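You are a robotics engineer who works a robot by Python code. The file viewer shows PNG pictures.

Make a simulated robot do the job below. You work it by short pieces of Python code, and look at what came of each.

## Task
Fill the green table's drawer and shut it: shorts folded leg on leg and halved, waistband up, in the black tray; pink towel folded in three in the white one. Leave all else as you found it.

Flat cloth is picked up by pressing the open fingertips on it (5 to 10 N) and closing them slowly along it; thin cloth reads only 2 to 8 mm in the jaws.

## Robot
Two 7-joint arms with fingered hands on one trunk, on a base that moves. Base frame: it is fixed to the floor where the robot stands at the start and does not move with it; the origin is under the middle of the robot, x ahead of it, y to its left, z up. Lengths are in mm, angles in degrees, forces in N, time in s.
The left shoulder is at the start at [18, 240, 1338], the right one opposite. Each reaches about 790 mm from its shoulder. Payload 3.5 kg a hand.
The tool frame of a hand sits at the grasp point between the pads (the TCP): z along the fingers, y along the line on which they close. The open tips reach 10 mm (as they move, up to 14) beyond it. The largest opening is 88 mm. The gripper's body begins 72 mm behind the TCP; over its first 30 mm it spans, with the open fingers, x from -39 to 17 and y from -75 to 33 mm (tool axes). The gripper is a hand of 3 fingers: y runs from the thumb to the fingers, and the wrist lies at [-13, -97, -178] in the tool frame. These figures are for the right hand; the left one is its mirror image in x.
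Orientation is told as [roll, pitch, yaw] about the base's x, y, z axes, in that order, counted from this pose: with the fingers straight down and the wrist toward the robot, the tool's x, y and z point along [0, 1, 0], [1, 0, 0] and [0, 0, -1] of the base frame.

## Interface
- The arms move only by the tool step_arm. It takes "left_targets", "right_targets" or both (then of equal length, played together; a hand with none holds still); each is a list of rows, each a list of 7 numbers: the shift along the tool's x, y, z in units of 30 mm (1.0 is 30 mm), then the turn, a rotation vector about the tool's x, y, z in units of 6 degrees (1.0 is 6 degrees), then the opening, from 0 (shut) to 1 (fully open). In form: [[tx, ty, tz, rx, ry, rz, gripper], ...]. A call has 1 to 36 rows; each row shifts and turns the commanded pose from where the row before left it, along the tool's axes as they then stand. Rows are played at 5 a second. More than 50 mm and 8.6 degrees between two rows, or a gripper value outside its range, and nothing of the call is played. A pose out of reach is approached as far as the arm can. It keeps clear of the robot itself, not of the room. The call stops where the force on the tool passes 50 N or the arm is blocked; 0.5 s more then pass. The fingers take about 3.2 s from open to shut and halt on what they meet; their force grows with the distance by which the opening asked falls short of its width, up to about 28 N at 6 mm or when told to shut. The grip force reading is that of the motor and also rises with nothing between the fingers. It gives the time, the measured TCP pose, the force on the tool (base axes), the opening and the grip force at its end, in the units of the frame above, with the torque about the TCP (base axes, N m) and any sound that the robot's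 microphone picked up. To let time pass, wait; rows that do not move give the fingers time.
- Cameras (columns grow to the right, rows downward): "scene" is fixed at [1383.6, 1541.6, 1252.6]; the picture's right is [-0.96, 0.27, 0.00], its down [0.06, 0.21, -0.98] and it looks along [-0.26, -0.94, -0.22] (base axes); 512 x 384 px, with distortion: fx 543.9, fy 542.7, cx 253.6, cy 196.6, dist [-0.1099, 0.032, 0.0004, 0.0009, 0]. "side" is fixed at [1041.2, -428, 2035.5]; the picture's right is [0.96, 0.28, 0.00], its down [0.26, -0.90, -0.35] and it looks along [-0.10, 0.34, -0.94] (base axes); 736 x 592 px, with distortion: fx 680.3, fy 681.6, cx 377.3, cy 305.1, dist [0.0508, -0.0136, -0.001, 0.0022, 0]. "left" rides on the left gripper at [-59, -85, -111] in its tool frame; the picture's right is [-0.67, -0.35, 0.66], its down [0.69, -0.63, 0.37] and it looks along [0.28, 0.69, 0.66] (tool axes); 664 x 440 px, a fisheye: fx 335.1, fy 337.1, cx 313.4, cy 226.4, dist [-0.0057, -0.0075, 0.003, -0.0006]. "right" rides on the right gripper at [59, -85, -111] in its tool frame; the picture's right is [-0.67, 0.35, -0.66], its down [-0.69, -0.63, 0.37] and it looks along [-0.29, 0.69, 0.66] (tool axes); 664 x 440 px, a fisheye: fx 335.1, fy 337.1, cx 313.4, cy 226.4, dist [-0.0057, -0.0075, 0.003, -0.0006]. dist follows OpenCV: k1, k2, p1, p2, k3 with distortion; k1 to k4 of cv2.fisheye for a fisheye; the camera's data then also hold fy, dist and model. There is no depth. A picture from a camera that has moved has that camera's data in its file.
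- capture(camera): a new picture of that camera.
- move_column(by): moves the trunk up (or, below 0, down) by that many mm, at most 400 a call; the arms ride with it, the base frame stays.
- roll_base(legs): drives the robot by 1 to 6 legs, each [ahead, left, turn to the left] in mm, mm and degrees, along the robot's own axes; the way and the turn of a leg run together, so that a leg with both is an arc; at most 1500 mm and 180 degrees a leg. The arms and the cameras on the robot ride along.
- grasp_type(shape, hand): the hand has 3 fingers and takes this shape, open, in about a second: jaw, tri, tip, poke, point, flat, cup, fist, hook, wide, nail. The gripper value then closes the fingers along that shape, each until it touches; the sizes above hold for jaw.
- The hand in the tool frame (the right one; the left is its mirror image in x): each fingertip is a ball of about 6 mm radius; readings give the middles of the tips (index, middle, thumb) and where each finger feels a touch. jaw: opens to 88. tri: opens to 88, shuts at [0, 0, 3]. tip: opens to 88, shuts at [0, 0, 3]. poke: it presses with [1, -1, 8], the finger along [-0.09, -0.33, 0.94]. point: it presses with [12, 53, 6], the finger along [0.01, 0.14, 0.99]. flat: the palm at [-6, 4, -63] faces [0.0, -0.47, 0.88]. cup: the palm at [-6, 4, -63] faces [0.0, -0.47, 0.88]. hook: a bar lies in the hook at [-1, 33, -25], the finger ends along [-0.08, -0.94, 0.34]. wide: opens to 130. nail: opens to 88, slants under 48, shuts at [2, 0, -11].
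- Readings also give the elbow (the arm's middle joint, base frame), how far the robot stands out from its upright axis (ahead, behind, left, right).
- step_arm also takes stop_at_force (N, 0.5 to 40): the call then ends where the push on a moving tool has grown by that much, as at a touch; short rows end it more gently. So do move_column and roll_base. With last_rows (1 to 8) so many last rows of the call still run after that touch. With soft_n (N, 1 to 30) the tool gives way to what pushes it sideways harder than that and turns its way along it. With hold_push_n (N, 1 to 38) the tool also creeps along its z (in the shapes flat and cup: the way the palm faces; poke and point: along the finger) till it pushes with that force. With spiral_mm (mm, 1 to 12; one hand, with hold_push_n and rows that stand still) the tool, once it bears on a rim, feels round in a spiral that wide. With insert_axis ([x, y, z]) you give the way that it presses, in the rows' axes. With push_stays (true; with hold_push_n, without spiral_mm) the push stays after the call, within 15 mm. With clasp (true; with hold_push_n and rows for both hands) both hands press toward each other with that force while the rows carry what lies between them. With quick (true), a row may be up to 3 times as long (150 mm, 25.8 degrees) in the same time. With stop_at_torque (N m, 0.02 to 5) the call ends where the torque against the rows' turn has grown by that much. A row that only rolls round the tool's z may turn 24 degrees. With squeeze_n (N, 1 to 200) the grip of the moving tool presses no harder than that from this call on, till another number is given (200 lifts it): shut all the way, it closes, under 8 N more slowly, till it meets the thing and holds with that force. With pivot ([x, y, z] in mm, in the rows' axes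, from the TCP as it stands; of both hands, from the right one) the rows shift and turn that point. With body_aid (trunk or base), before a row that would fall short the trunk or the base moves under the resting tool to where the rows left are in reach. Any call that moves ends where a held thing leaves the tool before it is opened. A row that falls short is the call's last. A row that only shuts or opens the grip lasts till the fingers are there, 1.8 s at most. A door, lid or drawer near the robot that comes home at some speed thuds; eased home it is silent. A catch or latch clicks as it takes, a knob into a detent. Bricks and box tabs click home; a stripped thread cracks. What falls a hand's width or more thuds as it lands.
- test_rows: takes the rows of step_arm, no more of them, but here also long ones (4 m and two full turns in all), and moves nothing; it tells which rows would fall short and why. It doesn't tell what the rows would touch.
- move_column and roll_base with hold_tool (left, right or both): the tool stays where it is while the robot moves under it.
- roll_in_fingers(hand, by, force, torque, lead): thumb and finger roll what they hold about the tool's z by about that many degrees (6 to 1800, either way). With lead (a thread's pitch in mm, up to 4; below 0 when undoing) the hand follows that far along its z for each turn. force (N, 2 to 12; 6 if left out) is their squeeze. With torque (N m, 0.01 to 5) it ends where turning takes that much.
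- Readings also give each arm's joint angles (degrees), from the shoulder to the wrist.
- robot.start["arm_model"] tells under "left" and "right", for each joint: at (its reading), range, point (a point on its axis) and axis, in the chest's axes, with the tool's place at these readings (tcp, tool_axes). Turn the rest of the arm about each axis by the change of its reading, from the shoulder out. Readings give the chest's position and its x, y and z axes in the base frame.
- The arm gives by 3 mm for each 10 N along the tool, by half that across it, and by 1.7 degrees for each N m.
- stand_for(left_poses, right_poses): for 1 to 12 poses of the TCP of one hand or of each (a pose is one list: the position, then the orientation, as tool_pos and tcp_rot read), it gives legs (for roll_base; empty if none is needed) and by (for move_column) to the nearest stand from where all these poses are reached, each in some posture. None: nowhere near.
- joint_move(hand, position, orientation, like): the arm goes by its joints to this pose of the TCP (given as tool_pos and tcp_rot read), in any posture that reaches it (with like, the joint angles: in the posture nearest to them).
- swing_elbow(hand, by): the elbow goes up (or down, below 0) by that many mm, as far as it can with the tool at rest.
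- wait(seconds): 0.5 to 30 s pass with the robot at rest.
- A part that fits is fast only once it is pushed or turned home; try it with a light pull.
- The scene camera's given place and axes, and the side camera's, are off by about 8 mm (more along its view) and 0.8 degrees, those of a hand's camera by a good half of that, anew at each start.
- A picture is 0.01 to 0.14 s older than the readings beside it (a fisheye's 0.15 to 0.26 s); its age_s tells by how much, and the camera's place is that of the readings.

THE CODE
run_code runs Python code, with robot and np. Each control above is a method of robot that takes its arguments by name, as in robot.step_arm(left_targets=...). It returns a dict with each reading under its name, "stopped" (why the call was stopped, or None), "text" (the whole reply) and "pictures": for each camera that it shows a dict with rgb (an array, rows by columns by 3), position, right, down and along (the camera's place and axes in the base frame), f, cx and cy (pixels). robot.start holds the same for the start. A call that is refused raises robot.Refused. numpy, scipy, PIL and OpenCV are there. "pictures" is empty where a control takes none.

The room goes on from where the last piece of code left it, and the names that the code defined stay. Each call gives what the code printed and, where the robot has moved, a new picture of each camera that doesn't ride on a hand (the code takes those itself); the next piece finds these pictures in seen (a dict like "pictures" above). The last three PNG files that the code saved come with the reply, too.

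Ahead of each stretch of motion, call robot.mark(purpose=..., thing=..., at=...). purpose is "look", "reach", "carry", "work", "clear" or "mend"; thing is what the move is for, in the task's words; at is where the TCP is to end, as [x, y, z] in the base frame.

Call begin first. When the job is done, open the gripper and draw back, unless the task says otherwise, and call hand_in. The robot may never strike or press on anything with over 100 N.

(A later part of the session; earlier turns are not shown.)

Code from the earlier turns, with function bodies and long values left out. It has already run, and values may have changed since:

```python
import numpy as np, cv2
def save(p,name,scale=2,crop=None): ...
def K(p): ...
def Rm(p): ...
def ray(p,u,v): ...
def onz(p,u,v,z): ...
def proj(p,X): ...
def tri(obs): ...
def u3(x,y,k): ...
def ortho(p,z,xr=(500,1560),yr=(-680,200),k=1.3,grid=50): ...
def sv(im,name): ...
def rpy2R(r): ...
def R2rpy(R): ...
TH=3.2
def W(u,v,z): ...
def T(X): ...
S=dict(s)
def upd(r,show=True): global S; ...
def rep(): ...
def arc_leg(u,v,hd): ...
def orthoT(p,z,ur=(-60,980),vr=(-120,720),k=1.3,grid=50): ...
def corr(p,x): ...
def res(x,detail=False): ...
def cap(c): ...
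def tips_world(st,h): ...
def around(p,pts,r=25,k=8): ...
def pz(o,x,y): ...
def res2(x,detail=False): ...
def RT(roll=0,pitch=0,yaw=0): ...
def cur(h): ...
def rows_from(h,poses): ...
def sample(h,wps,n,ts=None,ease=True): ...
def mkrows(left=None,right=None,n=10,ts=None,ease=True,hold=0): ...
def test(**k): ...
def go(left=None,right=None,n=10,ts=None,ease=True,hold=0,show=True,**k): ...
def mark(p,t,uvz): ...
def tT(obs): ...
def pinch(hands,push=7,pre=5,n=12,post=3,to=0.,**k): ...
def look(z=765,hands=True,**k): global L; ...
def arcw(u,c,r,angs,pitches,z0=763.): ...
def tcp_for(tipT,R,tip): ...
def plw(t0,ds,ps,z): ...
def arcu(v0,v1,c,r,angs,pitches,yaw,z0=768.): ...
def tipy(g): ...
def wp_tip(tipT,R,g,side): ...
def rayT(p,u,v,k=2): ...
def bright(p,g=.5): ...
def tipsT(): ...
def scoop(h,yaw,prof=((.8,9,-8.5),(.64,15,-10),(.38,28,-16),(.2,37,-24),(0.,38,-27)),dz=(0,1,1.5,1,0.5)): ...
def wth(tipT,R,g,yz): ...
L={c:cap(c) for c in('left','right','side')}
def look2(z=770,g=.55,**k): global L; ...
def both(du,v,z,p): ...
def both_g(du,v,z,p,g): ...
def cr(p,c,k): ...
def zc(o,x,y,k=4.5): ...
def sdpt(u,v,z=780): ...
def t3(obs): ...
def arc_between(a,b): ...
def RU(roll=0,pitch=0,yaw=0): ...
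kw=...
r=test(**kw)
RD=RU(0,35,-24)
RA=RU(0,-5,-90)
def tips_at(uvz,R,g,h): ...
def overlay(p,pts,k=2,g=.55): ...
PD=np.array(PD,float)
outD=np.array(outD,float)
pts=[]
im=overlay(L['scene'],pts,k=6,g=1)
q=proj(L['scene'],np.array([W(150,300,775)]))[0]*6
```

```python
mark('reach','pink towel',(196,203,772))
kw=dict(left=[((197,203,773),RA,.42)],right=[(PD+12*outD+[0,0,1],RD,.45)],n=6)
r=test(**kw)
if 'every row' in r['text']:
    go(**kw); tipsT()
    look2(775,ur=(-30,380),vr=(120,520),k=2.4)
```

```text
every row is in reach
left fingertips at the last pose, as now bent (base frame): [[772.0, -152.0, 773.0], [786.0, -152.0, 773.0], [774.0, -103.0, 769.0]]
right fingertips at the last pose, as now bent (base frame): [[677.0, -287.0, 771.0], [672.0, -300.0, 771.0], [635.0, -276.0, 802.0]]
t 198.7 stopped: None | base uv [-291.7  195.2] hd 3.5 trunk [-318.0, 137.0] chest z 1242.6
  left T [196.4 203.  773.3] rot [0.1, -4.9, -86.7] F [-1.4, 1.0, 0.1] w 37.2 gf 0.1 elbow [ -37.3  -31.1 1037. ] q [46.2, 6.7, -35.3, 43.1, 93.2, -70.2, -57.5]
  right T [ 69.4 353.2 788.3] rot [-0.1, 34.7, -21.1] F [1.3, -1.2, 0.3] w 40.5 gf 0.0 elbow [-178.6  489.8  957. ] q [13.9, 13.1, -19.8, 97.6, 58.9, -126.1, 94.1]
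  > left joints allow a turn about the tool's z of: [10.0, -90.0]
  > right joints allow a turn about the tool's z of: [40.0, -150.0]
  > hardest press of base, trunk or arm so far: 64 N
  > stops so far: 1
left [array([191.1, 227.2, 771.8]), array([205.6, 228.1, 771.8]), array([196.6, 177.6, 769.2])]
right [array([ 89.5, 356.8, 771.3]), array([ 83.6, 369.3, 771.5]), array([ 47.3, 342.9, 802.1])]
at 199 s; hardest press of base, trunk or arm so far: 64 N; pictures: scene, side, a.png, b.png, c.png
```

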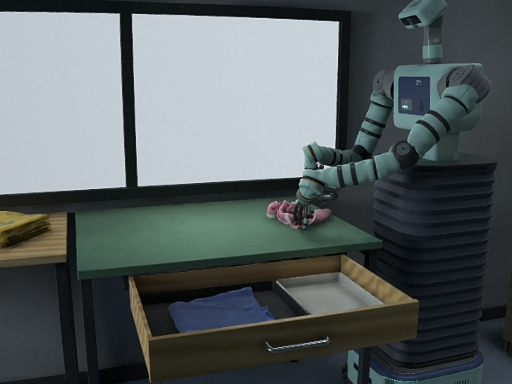

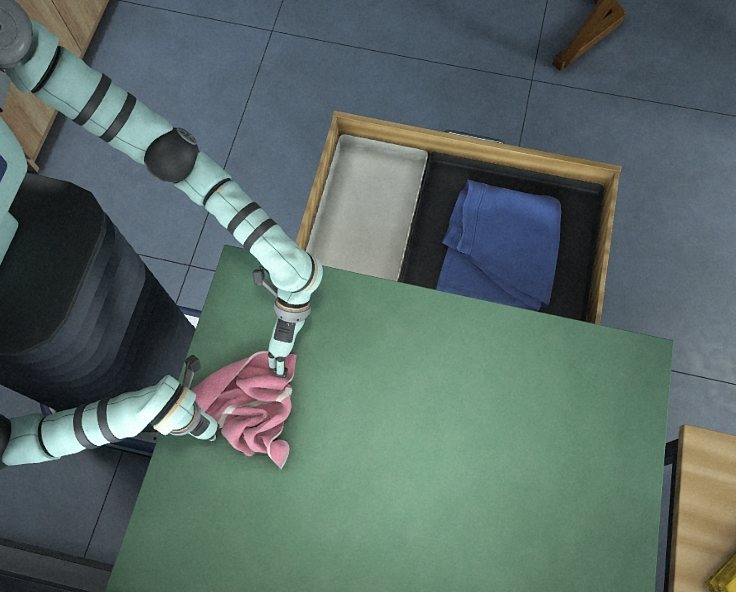

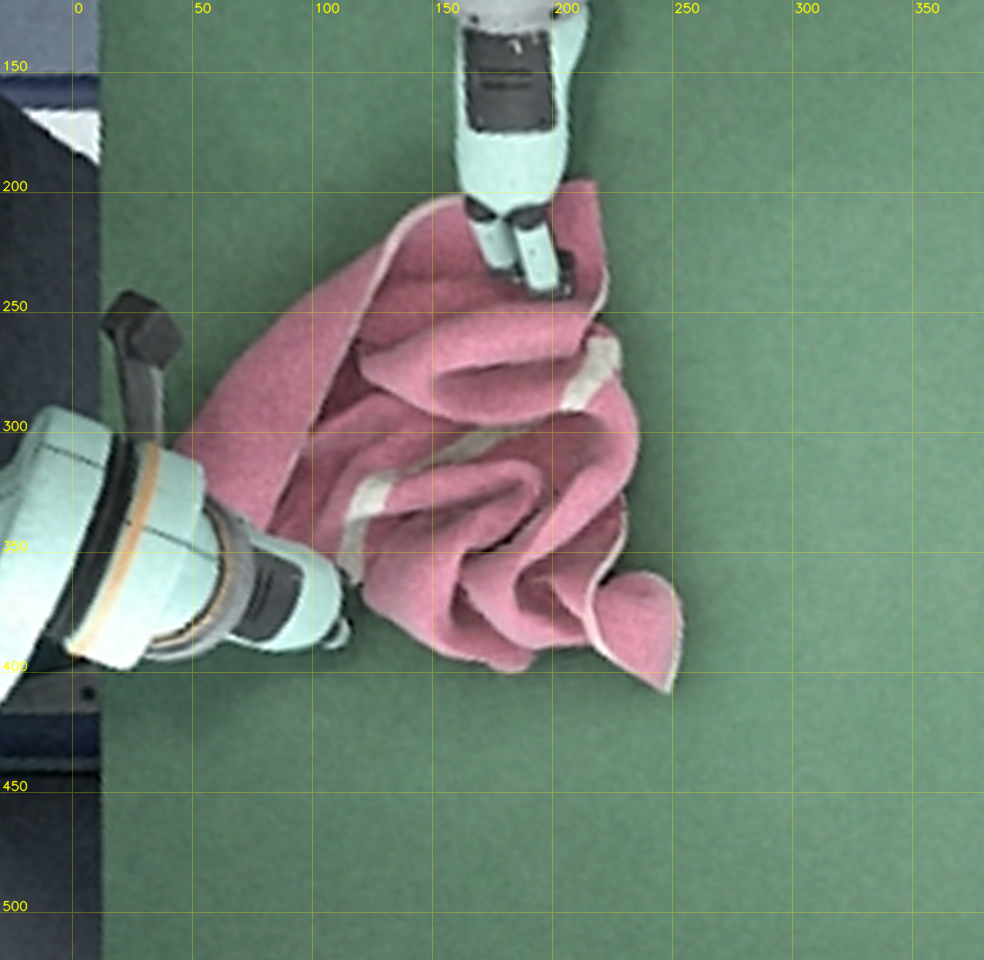

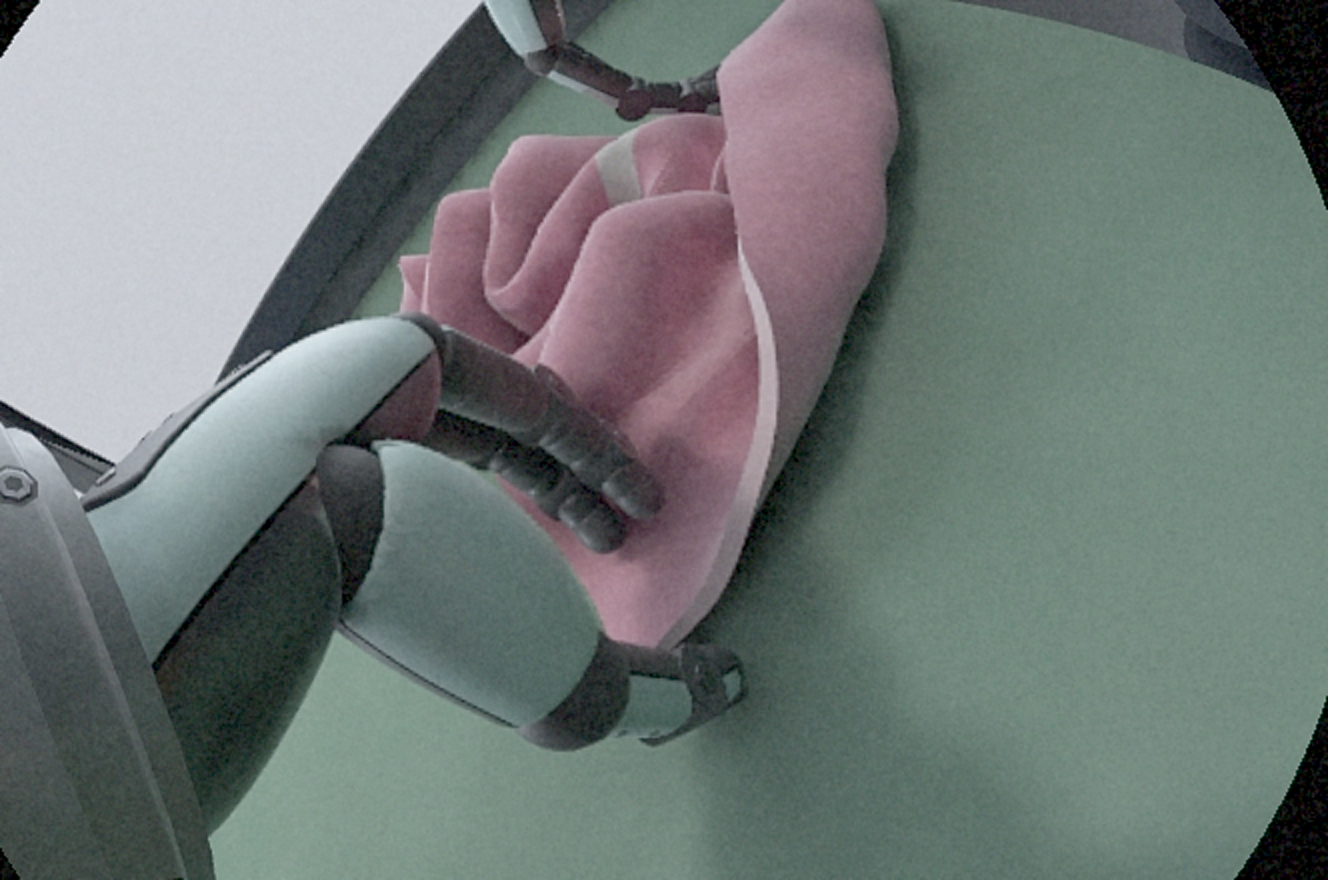

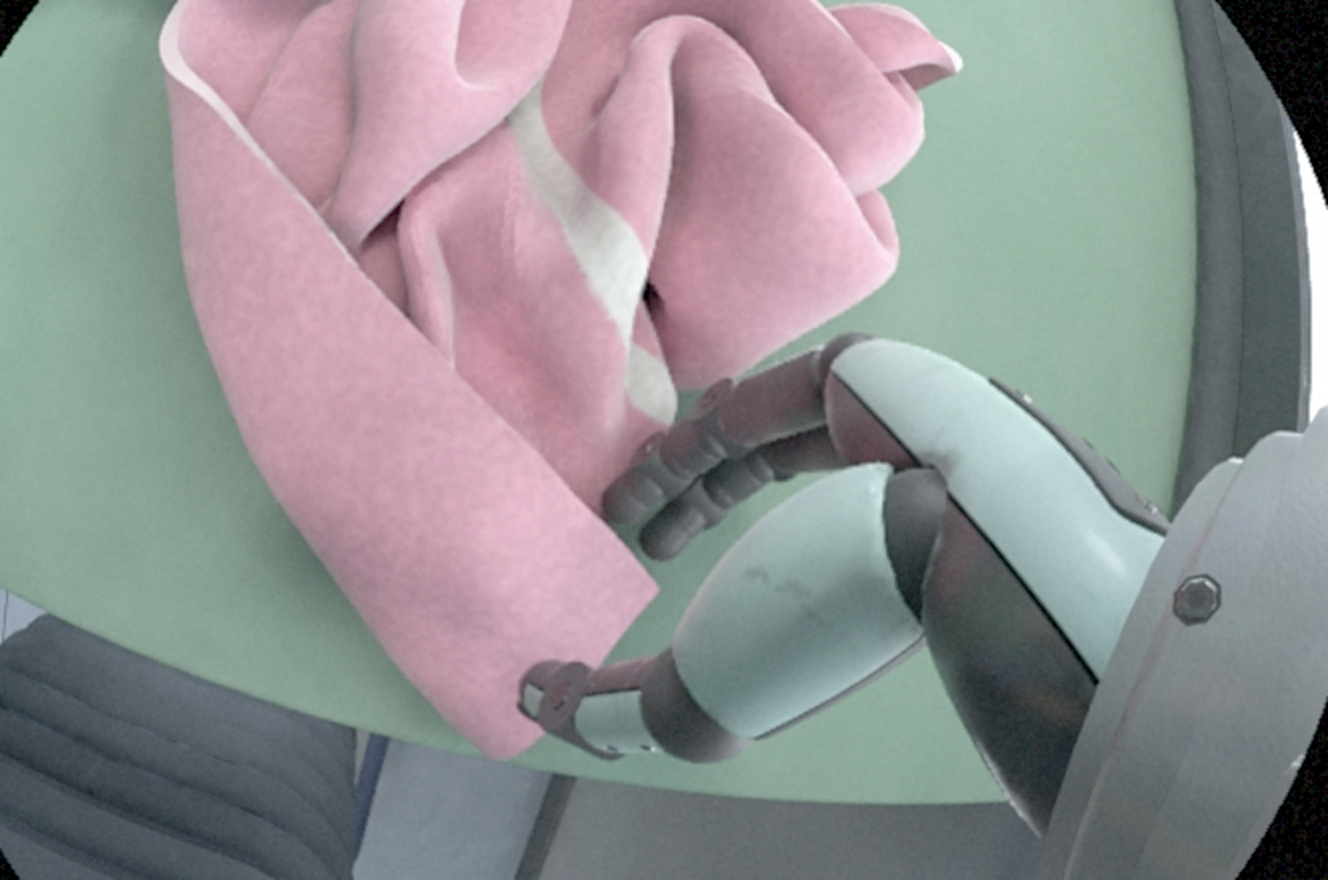

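```python
mark('work','pink towel',(196,215,771))
r=upd(robot.step_arm(left_targets=[[0,0,0,0,0,0,.42]]*4,hold_push_n=6)); tipsT()
```

```text
t 199.9 stopped: None | base uv [-291.7  195.2] hd 3.5 trunk [-318.0, 137.0] chest z 1242.7
  left T [197.3 203.5 771.9] rot [0.0, -5.1, -87.1] F [-1.4, 1.5, 5.9] w 37.8 gf 0.1 elbow [ -34.6  -26.  1040. ] q [47.1, 5.9, -34.8, 40.5, 93.9, -70.3, -59.3]
  right T [ 69.2 352.9 788.4] rot [-0.1, 34.7, -21.1] F [1.5, -1.1, 0.6] w 40.5 gf 0.0 elbow [-178.6  489.8  957. ] q [14.0, 13.1, -19.8, 97.4, 58.9, -126.0, 94.1]
  > left_touch: [-, -, [-4.1, -28.6, 10.6]]
  > left joints allow a turn about the tool's z of: [10.0, -90.0]
  > hardest press of base, trunk or arm so far: 64 N
  > stops so far: 1
left [array([191.9, 227.7, 770.4]), array([206.4, 228.7, 770.4]), array([196.8, 179.3, 767.6])]
right [array([ 89.3, 356.5, 771.4]), array([ 83.4, 369. , 771.6]), array([ 47.1, 342.6, 802.2])]
at 200 s; hardest press of base, trunk or arm so far: 64 N; pictures: scene, side
```

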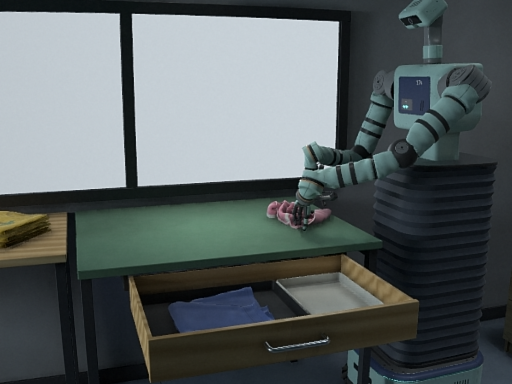

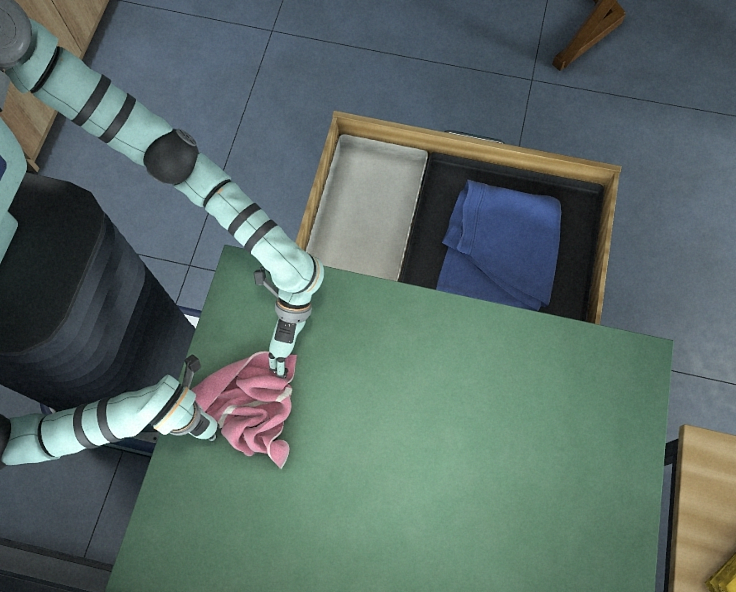

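```python
kw=dict(left=[((197,215,771.9),RU(0,-14,-90),0)],right=[(PD+5*outD+[0,0,2],RD,.24),(PD+[0,0,2],RD,0)],n=14,ease=False,hold=3)
r=test(**kw)
if 'every row' in r['text']:
    go(**kw); tipsT()
    look2(775,ur=(-30,380),vr=(120,520),k=2.4)
```

```text
every row is in reach
left fingertips at the last pose, as now bent (base frame): [[773.0, -164.0, 772.0], [787.0, -164.0, 773.0], [774.0, -116.0, 761.0]]
right fingertips at the last pose, as now bent (base frame): [[665.0, -284.0, 771.0], [660.0, -297.0, 771.0], [624.0, -273.0, 803.0]]
t 203.7 stopped: None | base uv [-291.7  195.2] hd 3.5 trunk [-318.0, 137.0] chest z 1242.7
  left T [196.8 214.4 769.5] rot [-0.2, -14.1, -86.7] F [1.3, 0.8, 2.0] w 3.3 gf 27.9 elbow [ -37.1  -17.1 1038. ] q [46.6, 3.7, -28.3, 33.8, 101.3, -70.3, -71.4]
  right T [ 58.5 349.6 789.1] rot [-0.1, 35.2, -21.1] F [2.2, -0.8, -0.9] w 1.1 gf 28.0 elbow [-186.5  487.3  954. ] q [12.5, 12.5, -19.9, 99.4, 59.4, -127.8, 95.3]
  > left joints allow a turn about the tool's z of: [0.0, -80.0]
  > right joints allow a turn about the tool's z of: [40.0, -150.0]
  > hardest press of base, trunk or arm so far: 64 N
  > stops so far: 1
left [array([190.9, 223.1, 768.7]), array([205.8, 218.4, 769.2]), array([194.9, 214.2, 769.9])]
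right [array([ 62.6, 346. , 782.8]), array([ 57.2, 357. , 786.6]), array([ 55.5, 348.6, 790.2])]
at 205 s; hardest press of base, trunk or arm so far: 64 N; pictures: scene, side, a.png, b.png, c.png
```

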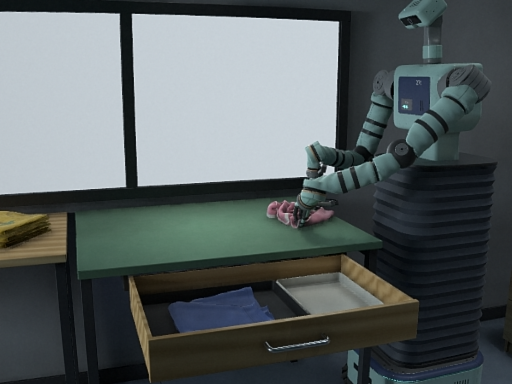

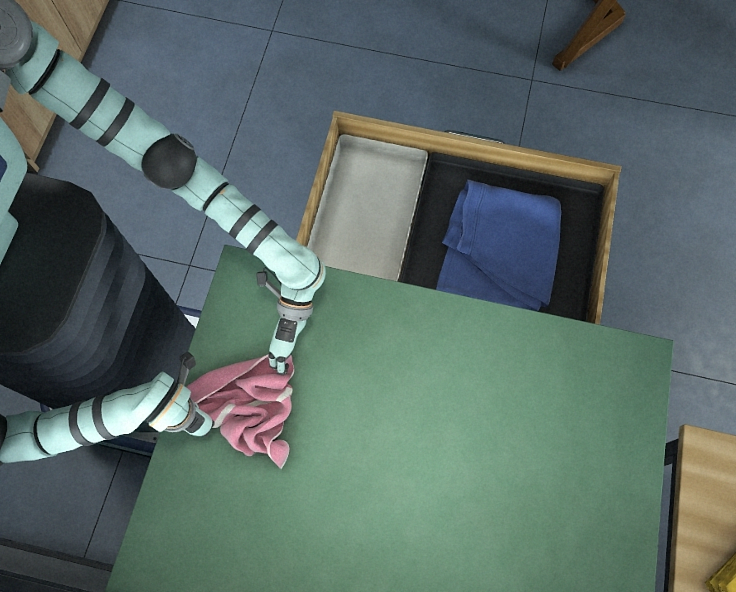

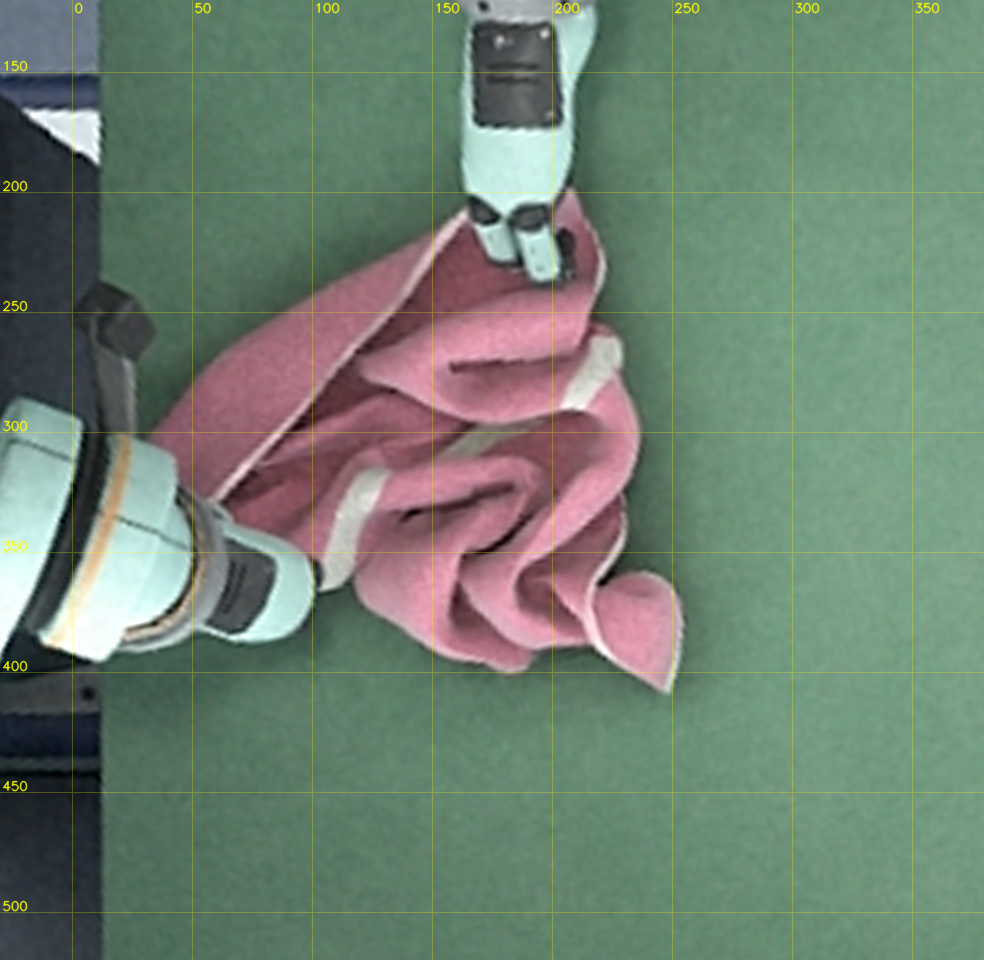

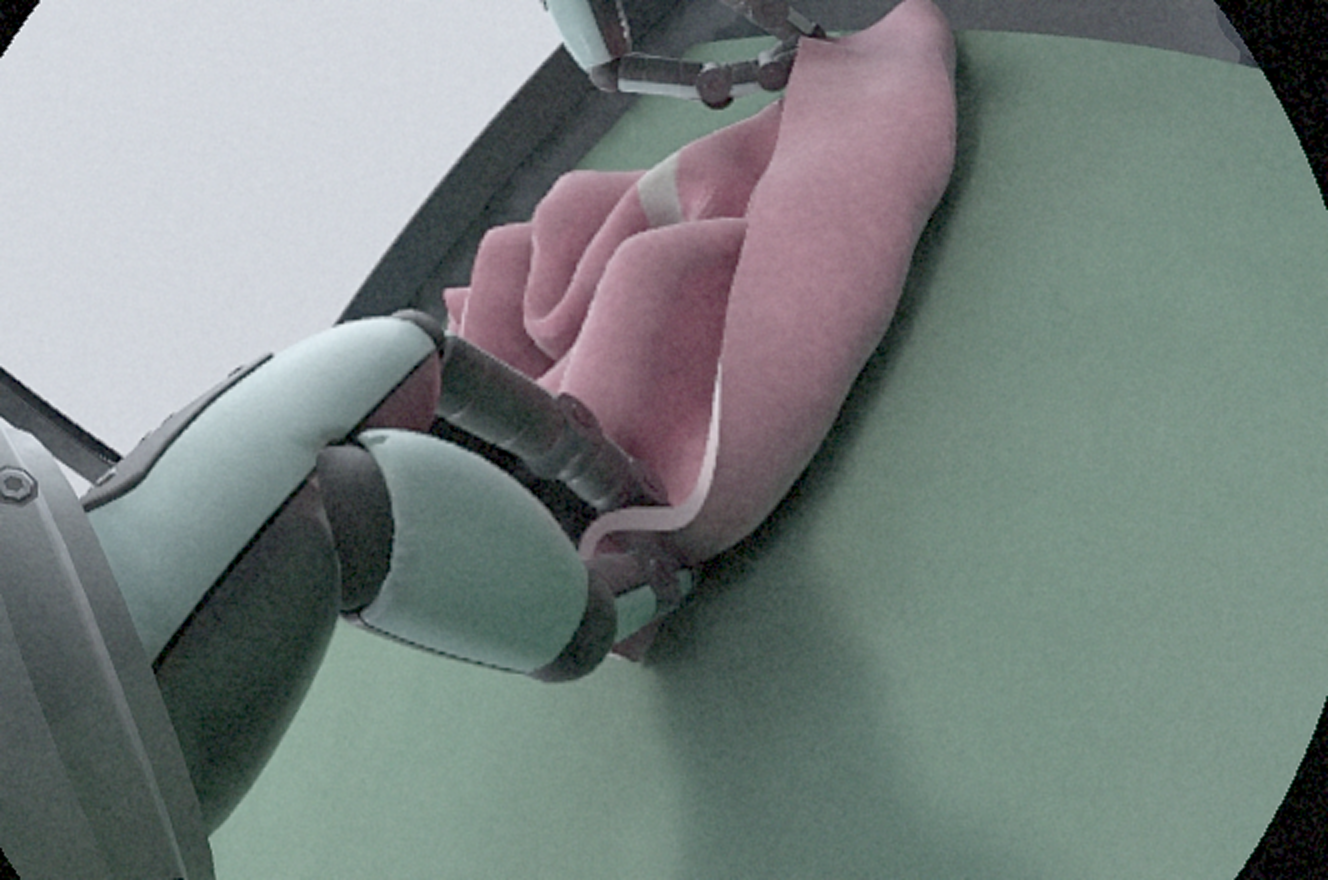

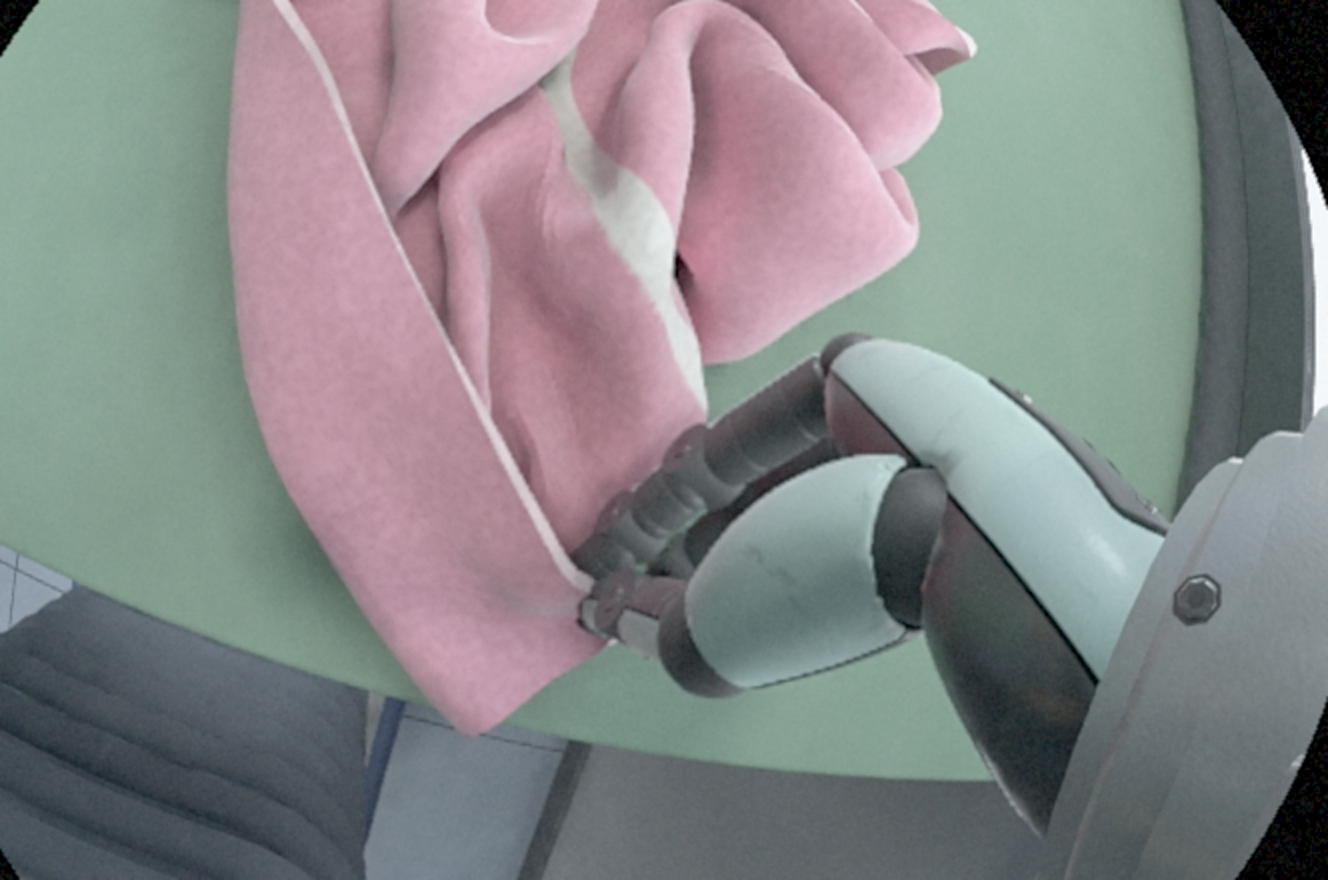

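```python
save(bright(L['right'],.5),'c.png',7,crop=(230,230,380,380))
save(bright(L['left'],.5),'b.png',8,crop=(340,0,490,100))
```

```text
at 205 s; hardest press of base, trunk or arm so far: 64 N; pictures: c.png, b.png
```

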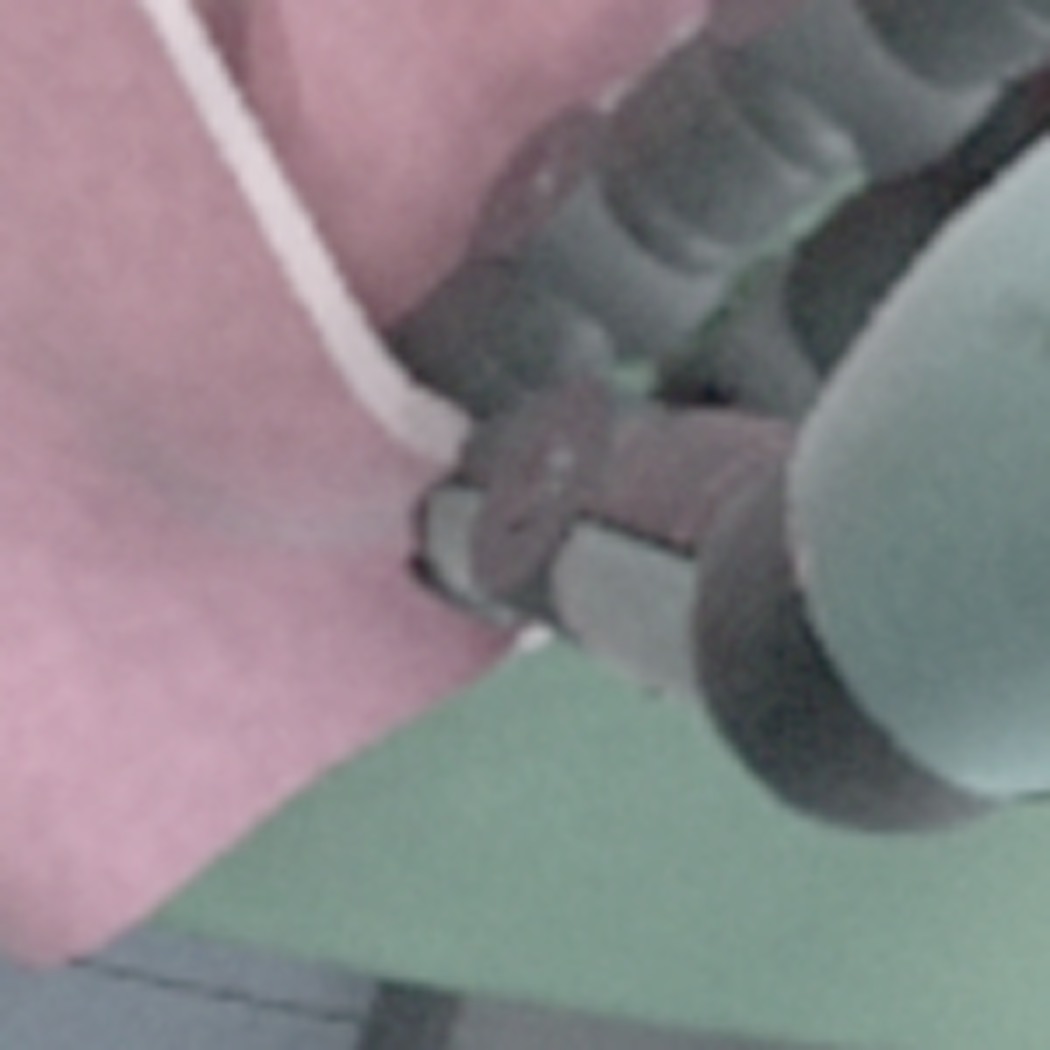

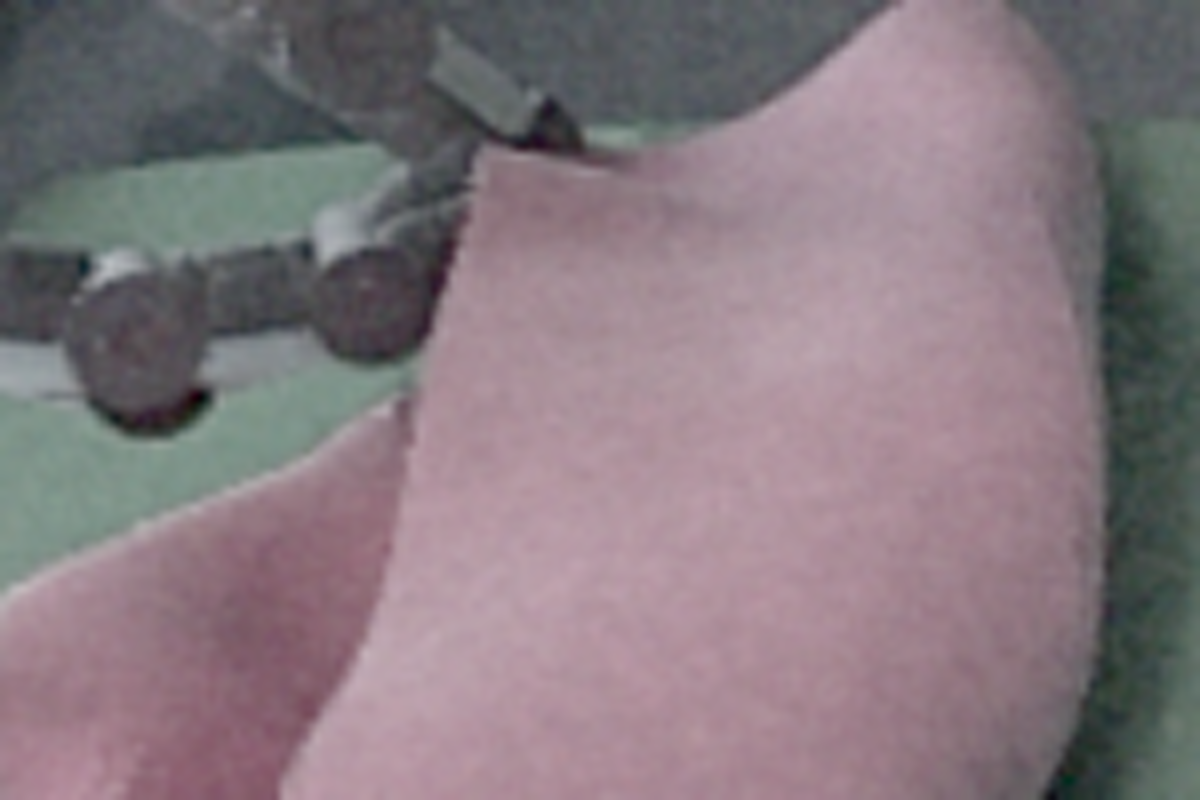

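```python
mark('carry','pink towel',(205,170,900))
kw=dict(left=[((197,212,800),RU(0,-14,-88),0),((205,180,900),RU(0,-14,-65),0)],
        right=[((62,350,815),RU(0,28,-24),0),((92,358,900),RU(0,10,-20),0)],n=12)
r=test(**kw)
if 'every row' in r['text']:
    go(**kw); tipsT()
    look2(800,ur=(-30,380),vr=(80,520),k=2.2)
```

```text
every row is in reach
left fingertips at the last pose, as now bent (base frame): [[781.0, -115.0, 899.0], [791.0, -104.0, 900.0], [780.0, -105.0, 900.0]]
right fingertips at the last pose, as now bent (base frame): [[683.0, -284.0, 897.0], [678.0, -298.0, 898.0], [676.0, -289.0, 899.0]]
t 207.4 stopped: None | base uv [-291.7  195.2] hd 3.5 trunk [-318.0, 137.0] chest z 1242.1
  left T [204.2 179.8 900.6] rot [0.2, -14.0, -61.7] F [-1.0, 1.7, -1.1] w 3.3 gf 28.2 elbow [ -75.6 -117.4 1014. ] q [35.2, 21.0, -31.8, 87.4, 76.6, -66.0, -12.3]
  right T [ 91.4 357.3 899.7] rot [0.3, 10.3, -16.2] F [1.3, 0.8, -1.1] w 0.0 gf 27.7 elbow [-181.   496.7  957. ] q [13.6, 14.7, -23.4, 122.2, 49.5, -136.3, 98.7]
  > left joints allow a turn about the tool's z of: [220.0, -70.0]
  > right joints allow a turn about the tool's z of: [30.0, -330.0]
  > hardest press of base, trunk or arm so far: 64 N
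  > stops so far: 1
left [array([202.5, 190.1, 899.7]), array([213.3, 180. , 900.3]), array([202.4, 180.4, 901. ])]
right [array([ 95. , 353.3, 897.1]), array([ 92.5, 365.9, 897.6]), array([ 88.7, 358.9, 898.6])]
at 208 s; hardest press of base, trunk or arm so far: 64 N; pictures: scene, side, a.png, b.png, c.png
```

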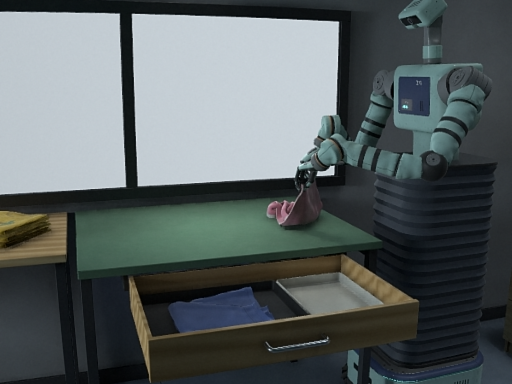

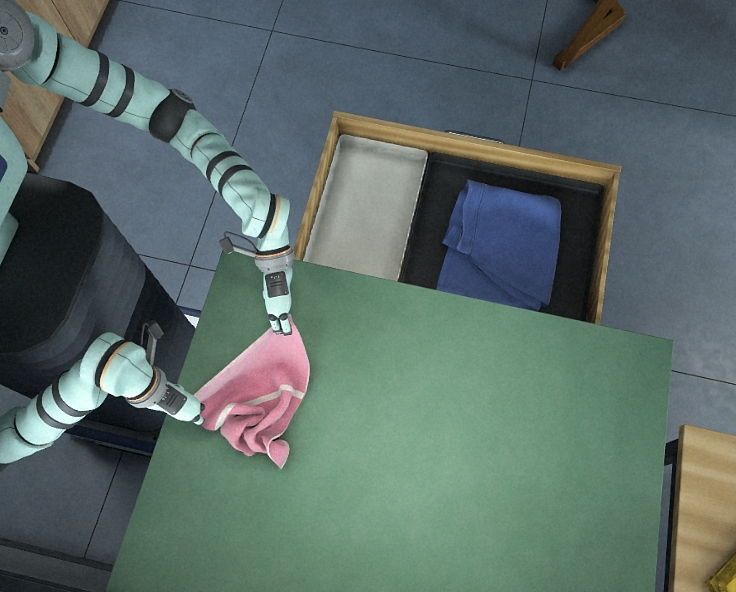

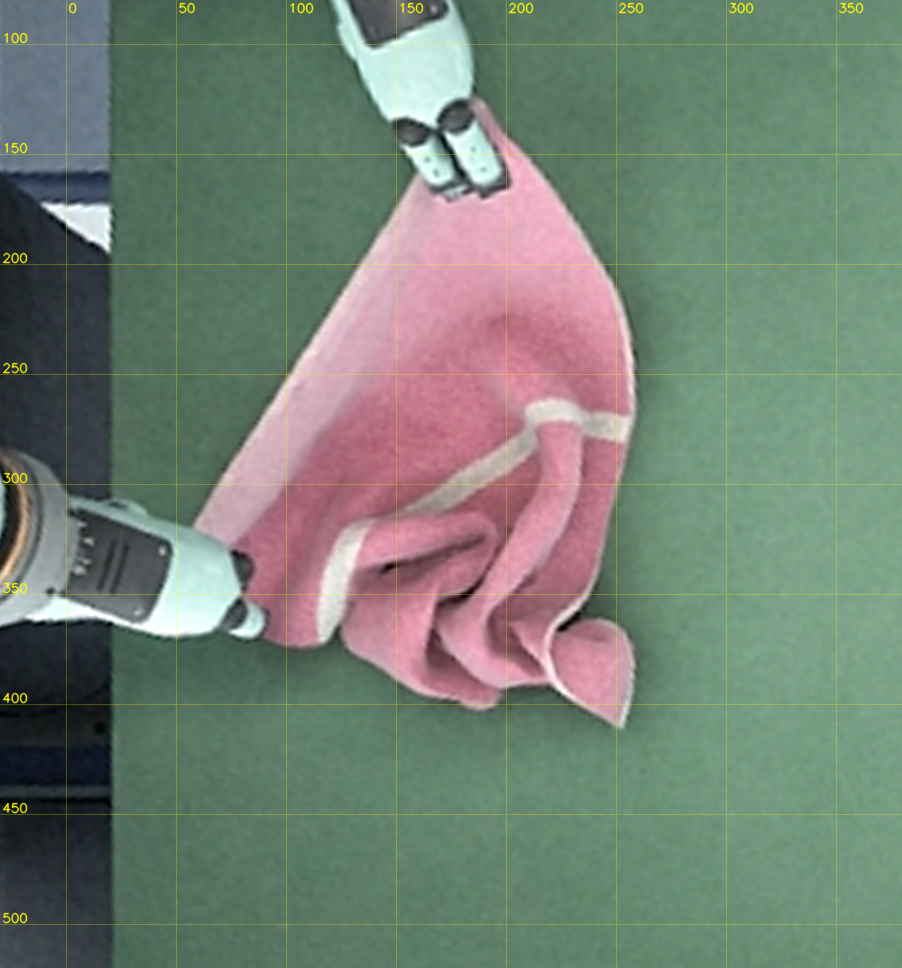

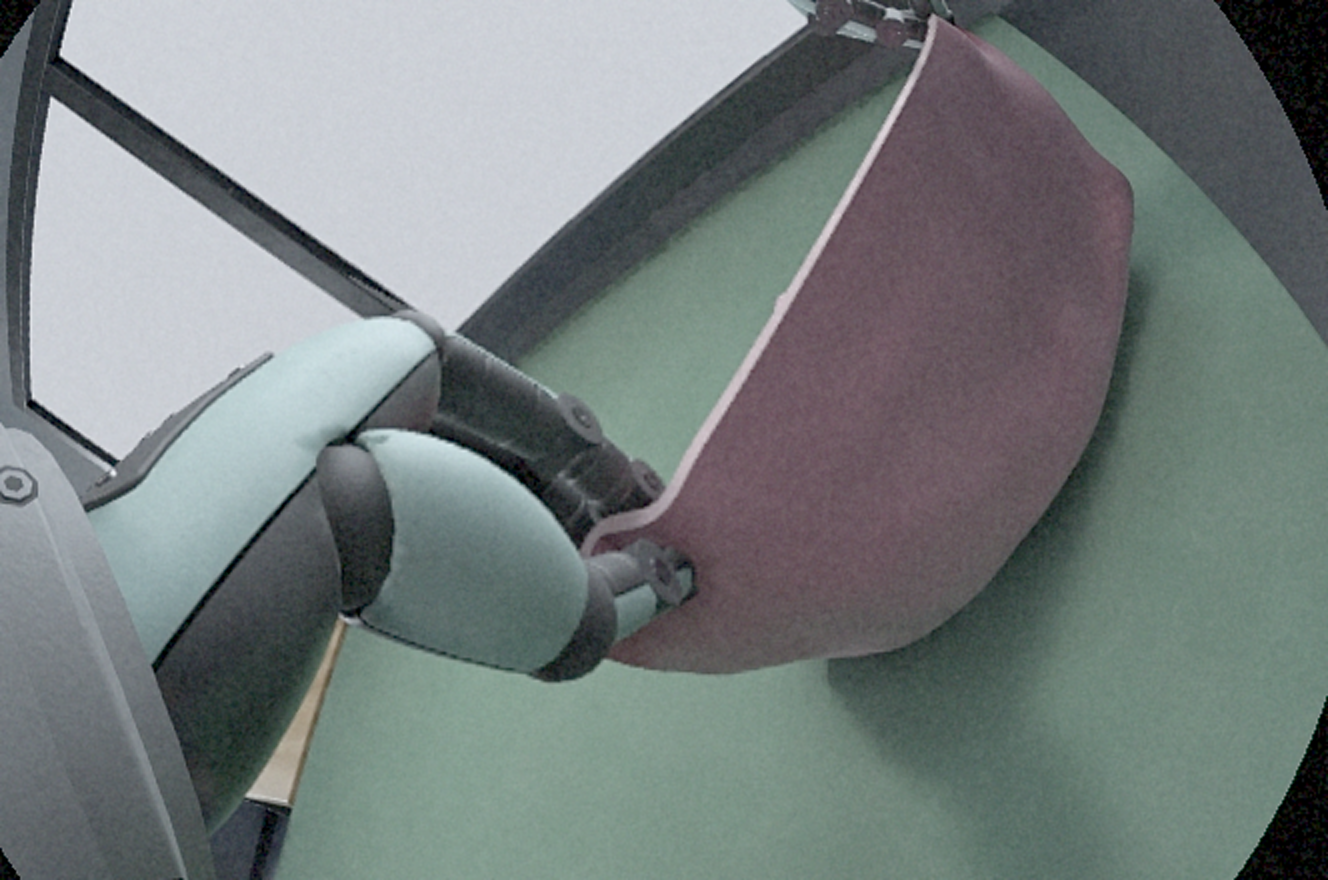

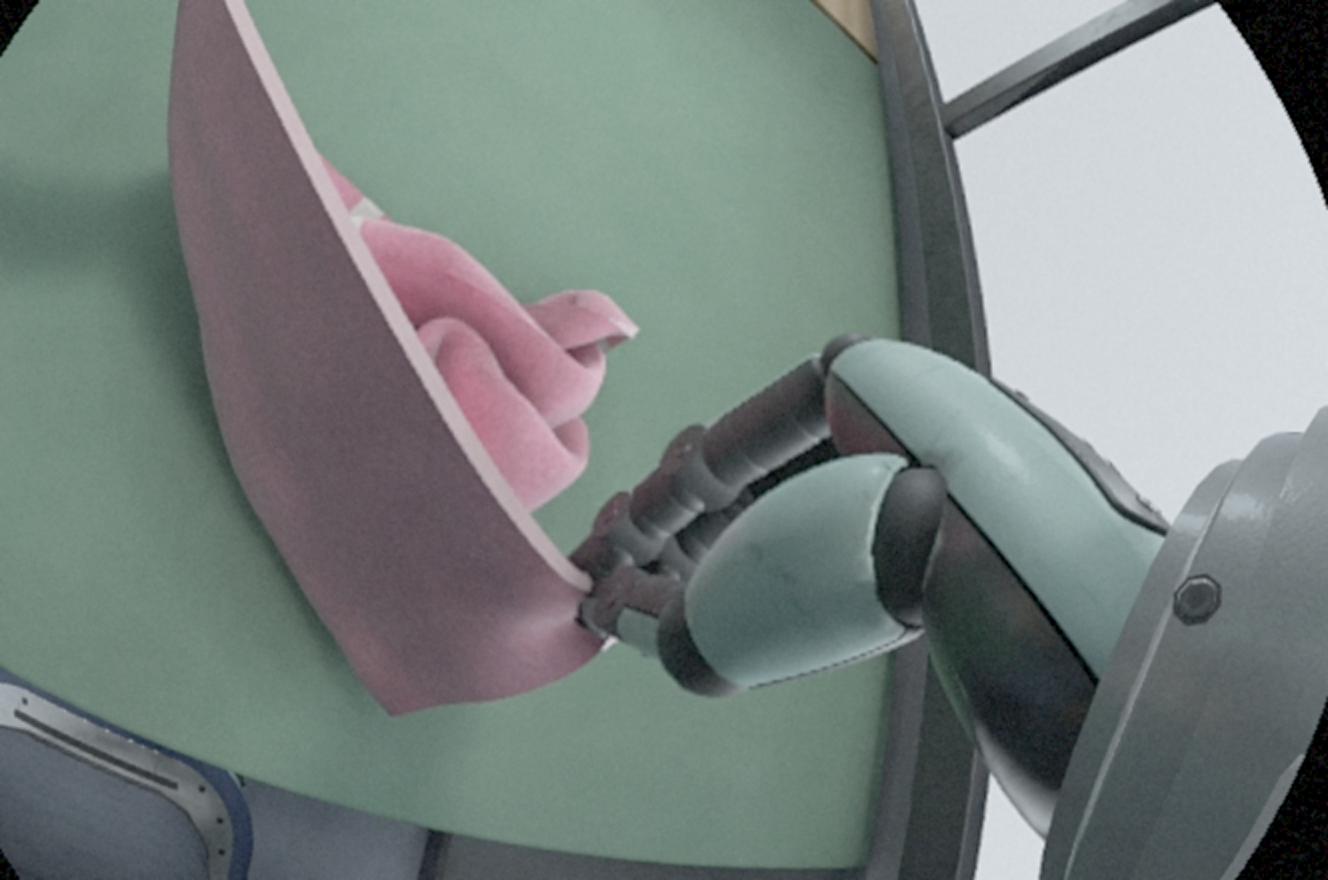

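```python
def Pair(u,vc,z,pitch,d=208,toe=6,g=0,gl=None,gr=None,yaw=0):
    return (((u,vc-d/2,z),RU(0,pitch,-toe+yaw),g if gl is None else gl),((u,vc+d/2,z),RU(0,pitch,toe+yaw),g if gr is None else gr))
l1=((245,150,1030),RU(0,-18,-35),0); r1=((185,348,1030),RU(0,-8,-8),0)
l2,r2=Pair(330,225,1240,-30)
kw=dict(left=[l1,l2],right=[r1,r2],n=20)
r=test(**kw)
a=sample('left',kw['left'],20,None,True); b=sample('right',kw['right'],20,None,True)
print([round(float(np.linalg.norm(np.array(x[0])-np.array(y[0])))) for x,y in zip(a,b)])
```

```text
every row is in reach
left fingertips at the last pose, as now bent (base frame): [[913.0, -44.0, 1241.0], [909.0, -30.0, 1240.0], [904.0, -40.0, 1239.0]]
right fingertips at the last pose, as now bent (base frame): [[916.0, -241.0, 1241.0], [919.0, -254.0, 1242.0], [913.0, -249.0, 1239.0]]
[209, 209, 208, 207, 207, 206, 206, 206, 206, 206, 206, 207, 207, 207, 208, 208, 208, 208, 208, 208]
at 208 s; hardest press of base, trunk or arm so far: 64 N; pictures: scene, side
```

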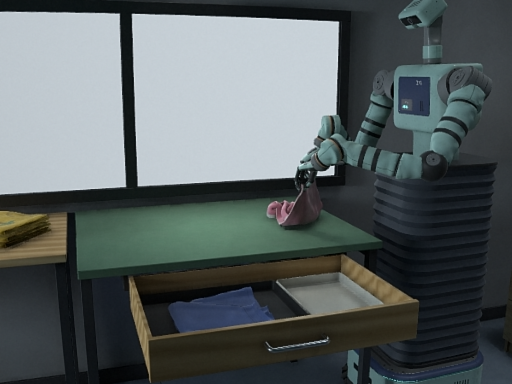

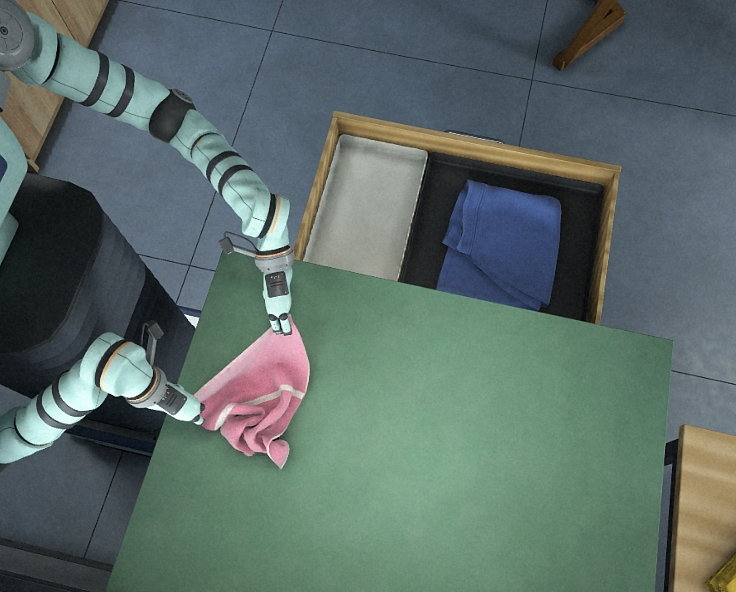

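```python
l1=((245,150,1040),RU(0,-18,-35),0); r1=((190,350,1040),RU(0,-8,-8),0)
l2,r2=Pair(420,225,1240,-40)
kw=dict(left=[l1,l2],right=[r1,r2],n=22,ts=[.37,1])
r=test(**kw)
a=sample('left',kw['left'],22,kw['ts'],True); b=sample('right',kw['right'],22,kw['ts'],True)
ds=[round(float(np.linalg.norm(np.array(x[0])-np.array(y[0])))) for x,y in zip(a,b)]; print(ds)
if 'every row' in r['text'] and max(ds)<213:
    mark('carry','pink towel',l2[0])
    go(**kw)
    L={c:cap(c) for c in('left','right','side','scene')}
    save(bright(L['scene'],.8),'a.png',4,crop=(150,20,400,270)); save(bright(L['left'],.6),'b.png',2);save(bright(L['right'],.6),'c.png',2)
```

```text
every row is in reach
left fingertips at the last pose, as now bent (base frame): [[1002.0, -39.0, 1242.0], [998.0, -25.0, 1241.0], [994.0, -35.0, 1239.0]]
right fingertips at the last pose, as now bent (base frame): [[1006.0, -237.0, 1241.0], [1009.0, -250.0, 1243.0], [1004.0, -244.0, 1240.0]]
[210, 209, 208, 208, 208, 208, 208, 208, 207, 207, 208, 208, 209, 209, 209, 210, 210, 209, 209, 209, 208, 208]
t 212.6 stopped: None | base uv [-291.7  195.2] hd 3.5 trunk [-318.0, 137.0] chest z 1242.8
  left T [ 420.3  121.  1239.7] rot [0.0, -40.0, -2.8] F [-1.7, -0.8, -1.8] w 3.1 gf 28.6 elbow [  35.9  -50.1 1155. ] q [69.0, 15.5, -17.1, 75.2, 23.0, -71.2, 50.1]
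  right T [ 419.3  329.7 1241.1] rot [-0.4, -40.1, 9.2] F [-1.8, -5.1, -0.4] w 0.0 gf 27.9 elbow [  31.7  508.6 1169. ] q [67.6, 29.7, -24.2, 80.2, 33.2, -69.0, 54.2]
  > left joints allow a turn about the tool's z of: [90.0, -80.0]
  > right joints allow a turn about the tool's z of: [100.0, -90.0]
  > hardest press of base, trunk or arm so far: 64 N
  > stops so far: 1
at 216 s; hardest press of base, trunk or arm so far: 64 N; pictures: scene, side, a.png, b.png, c.png
```

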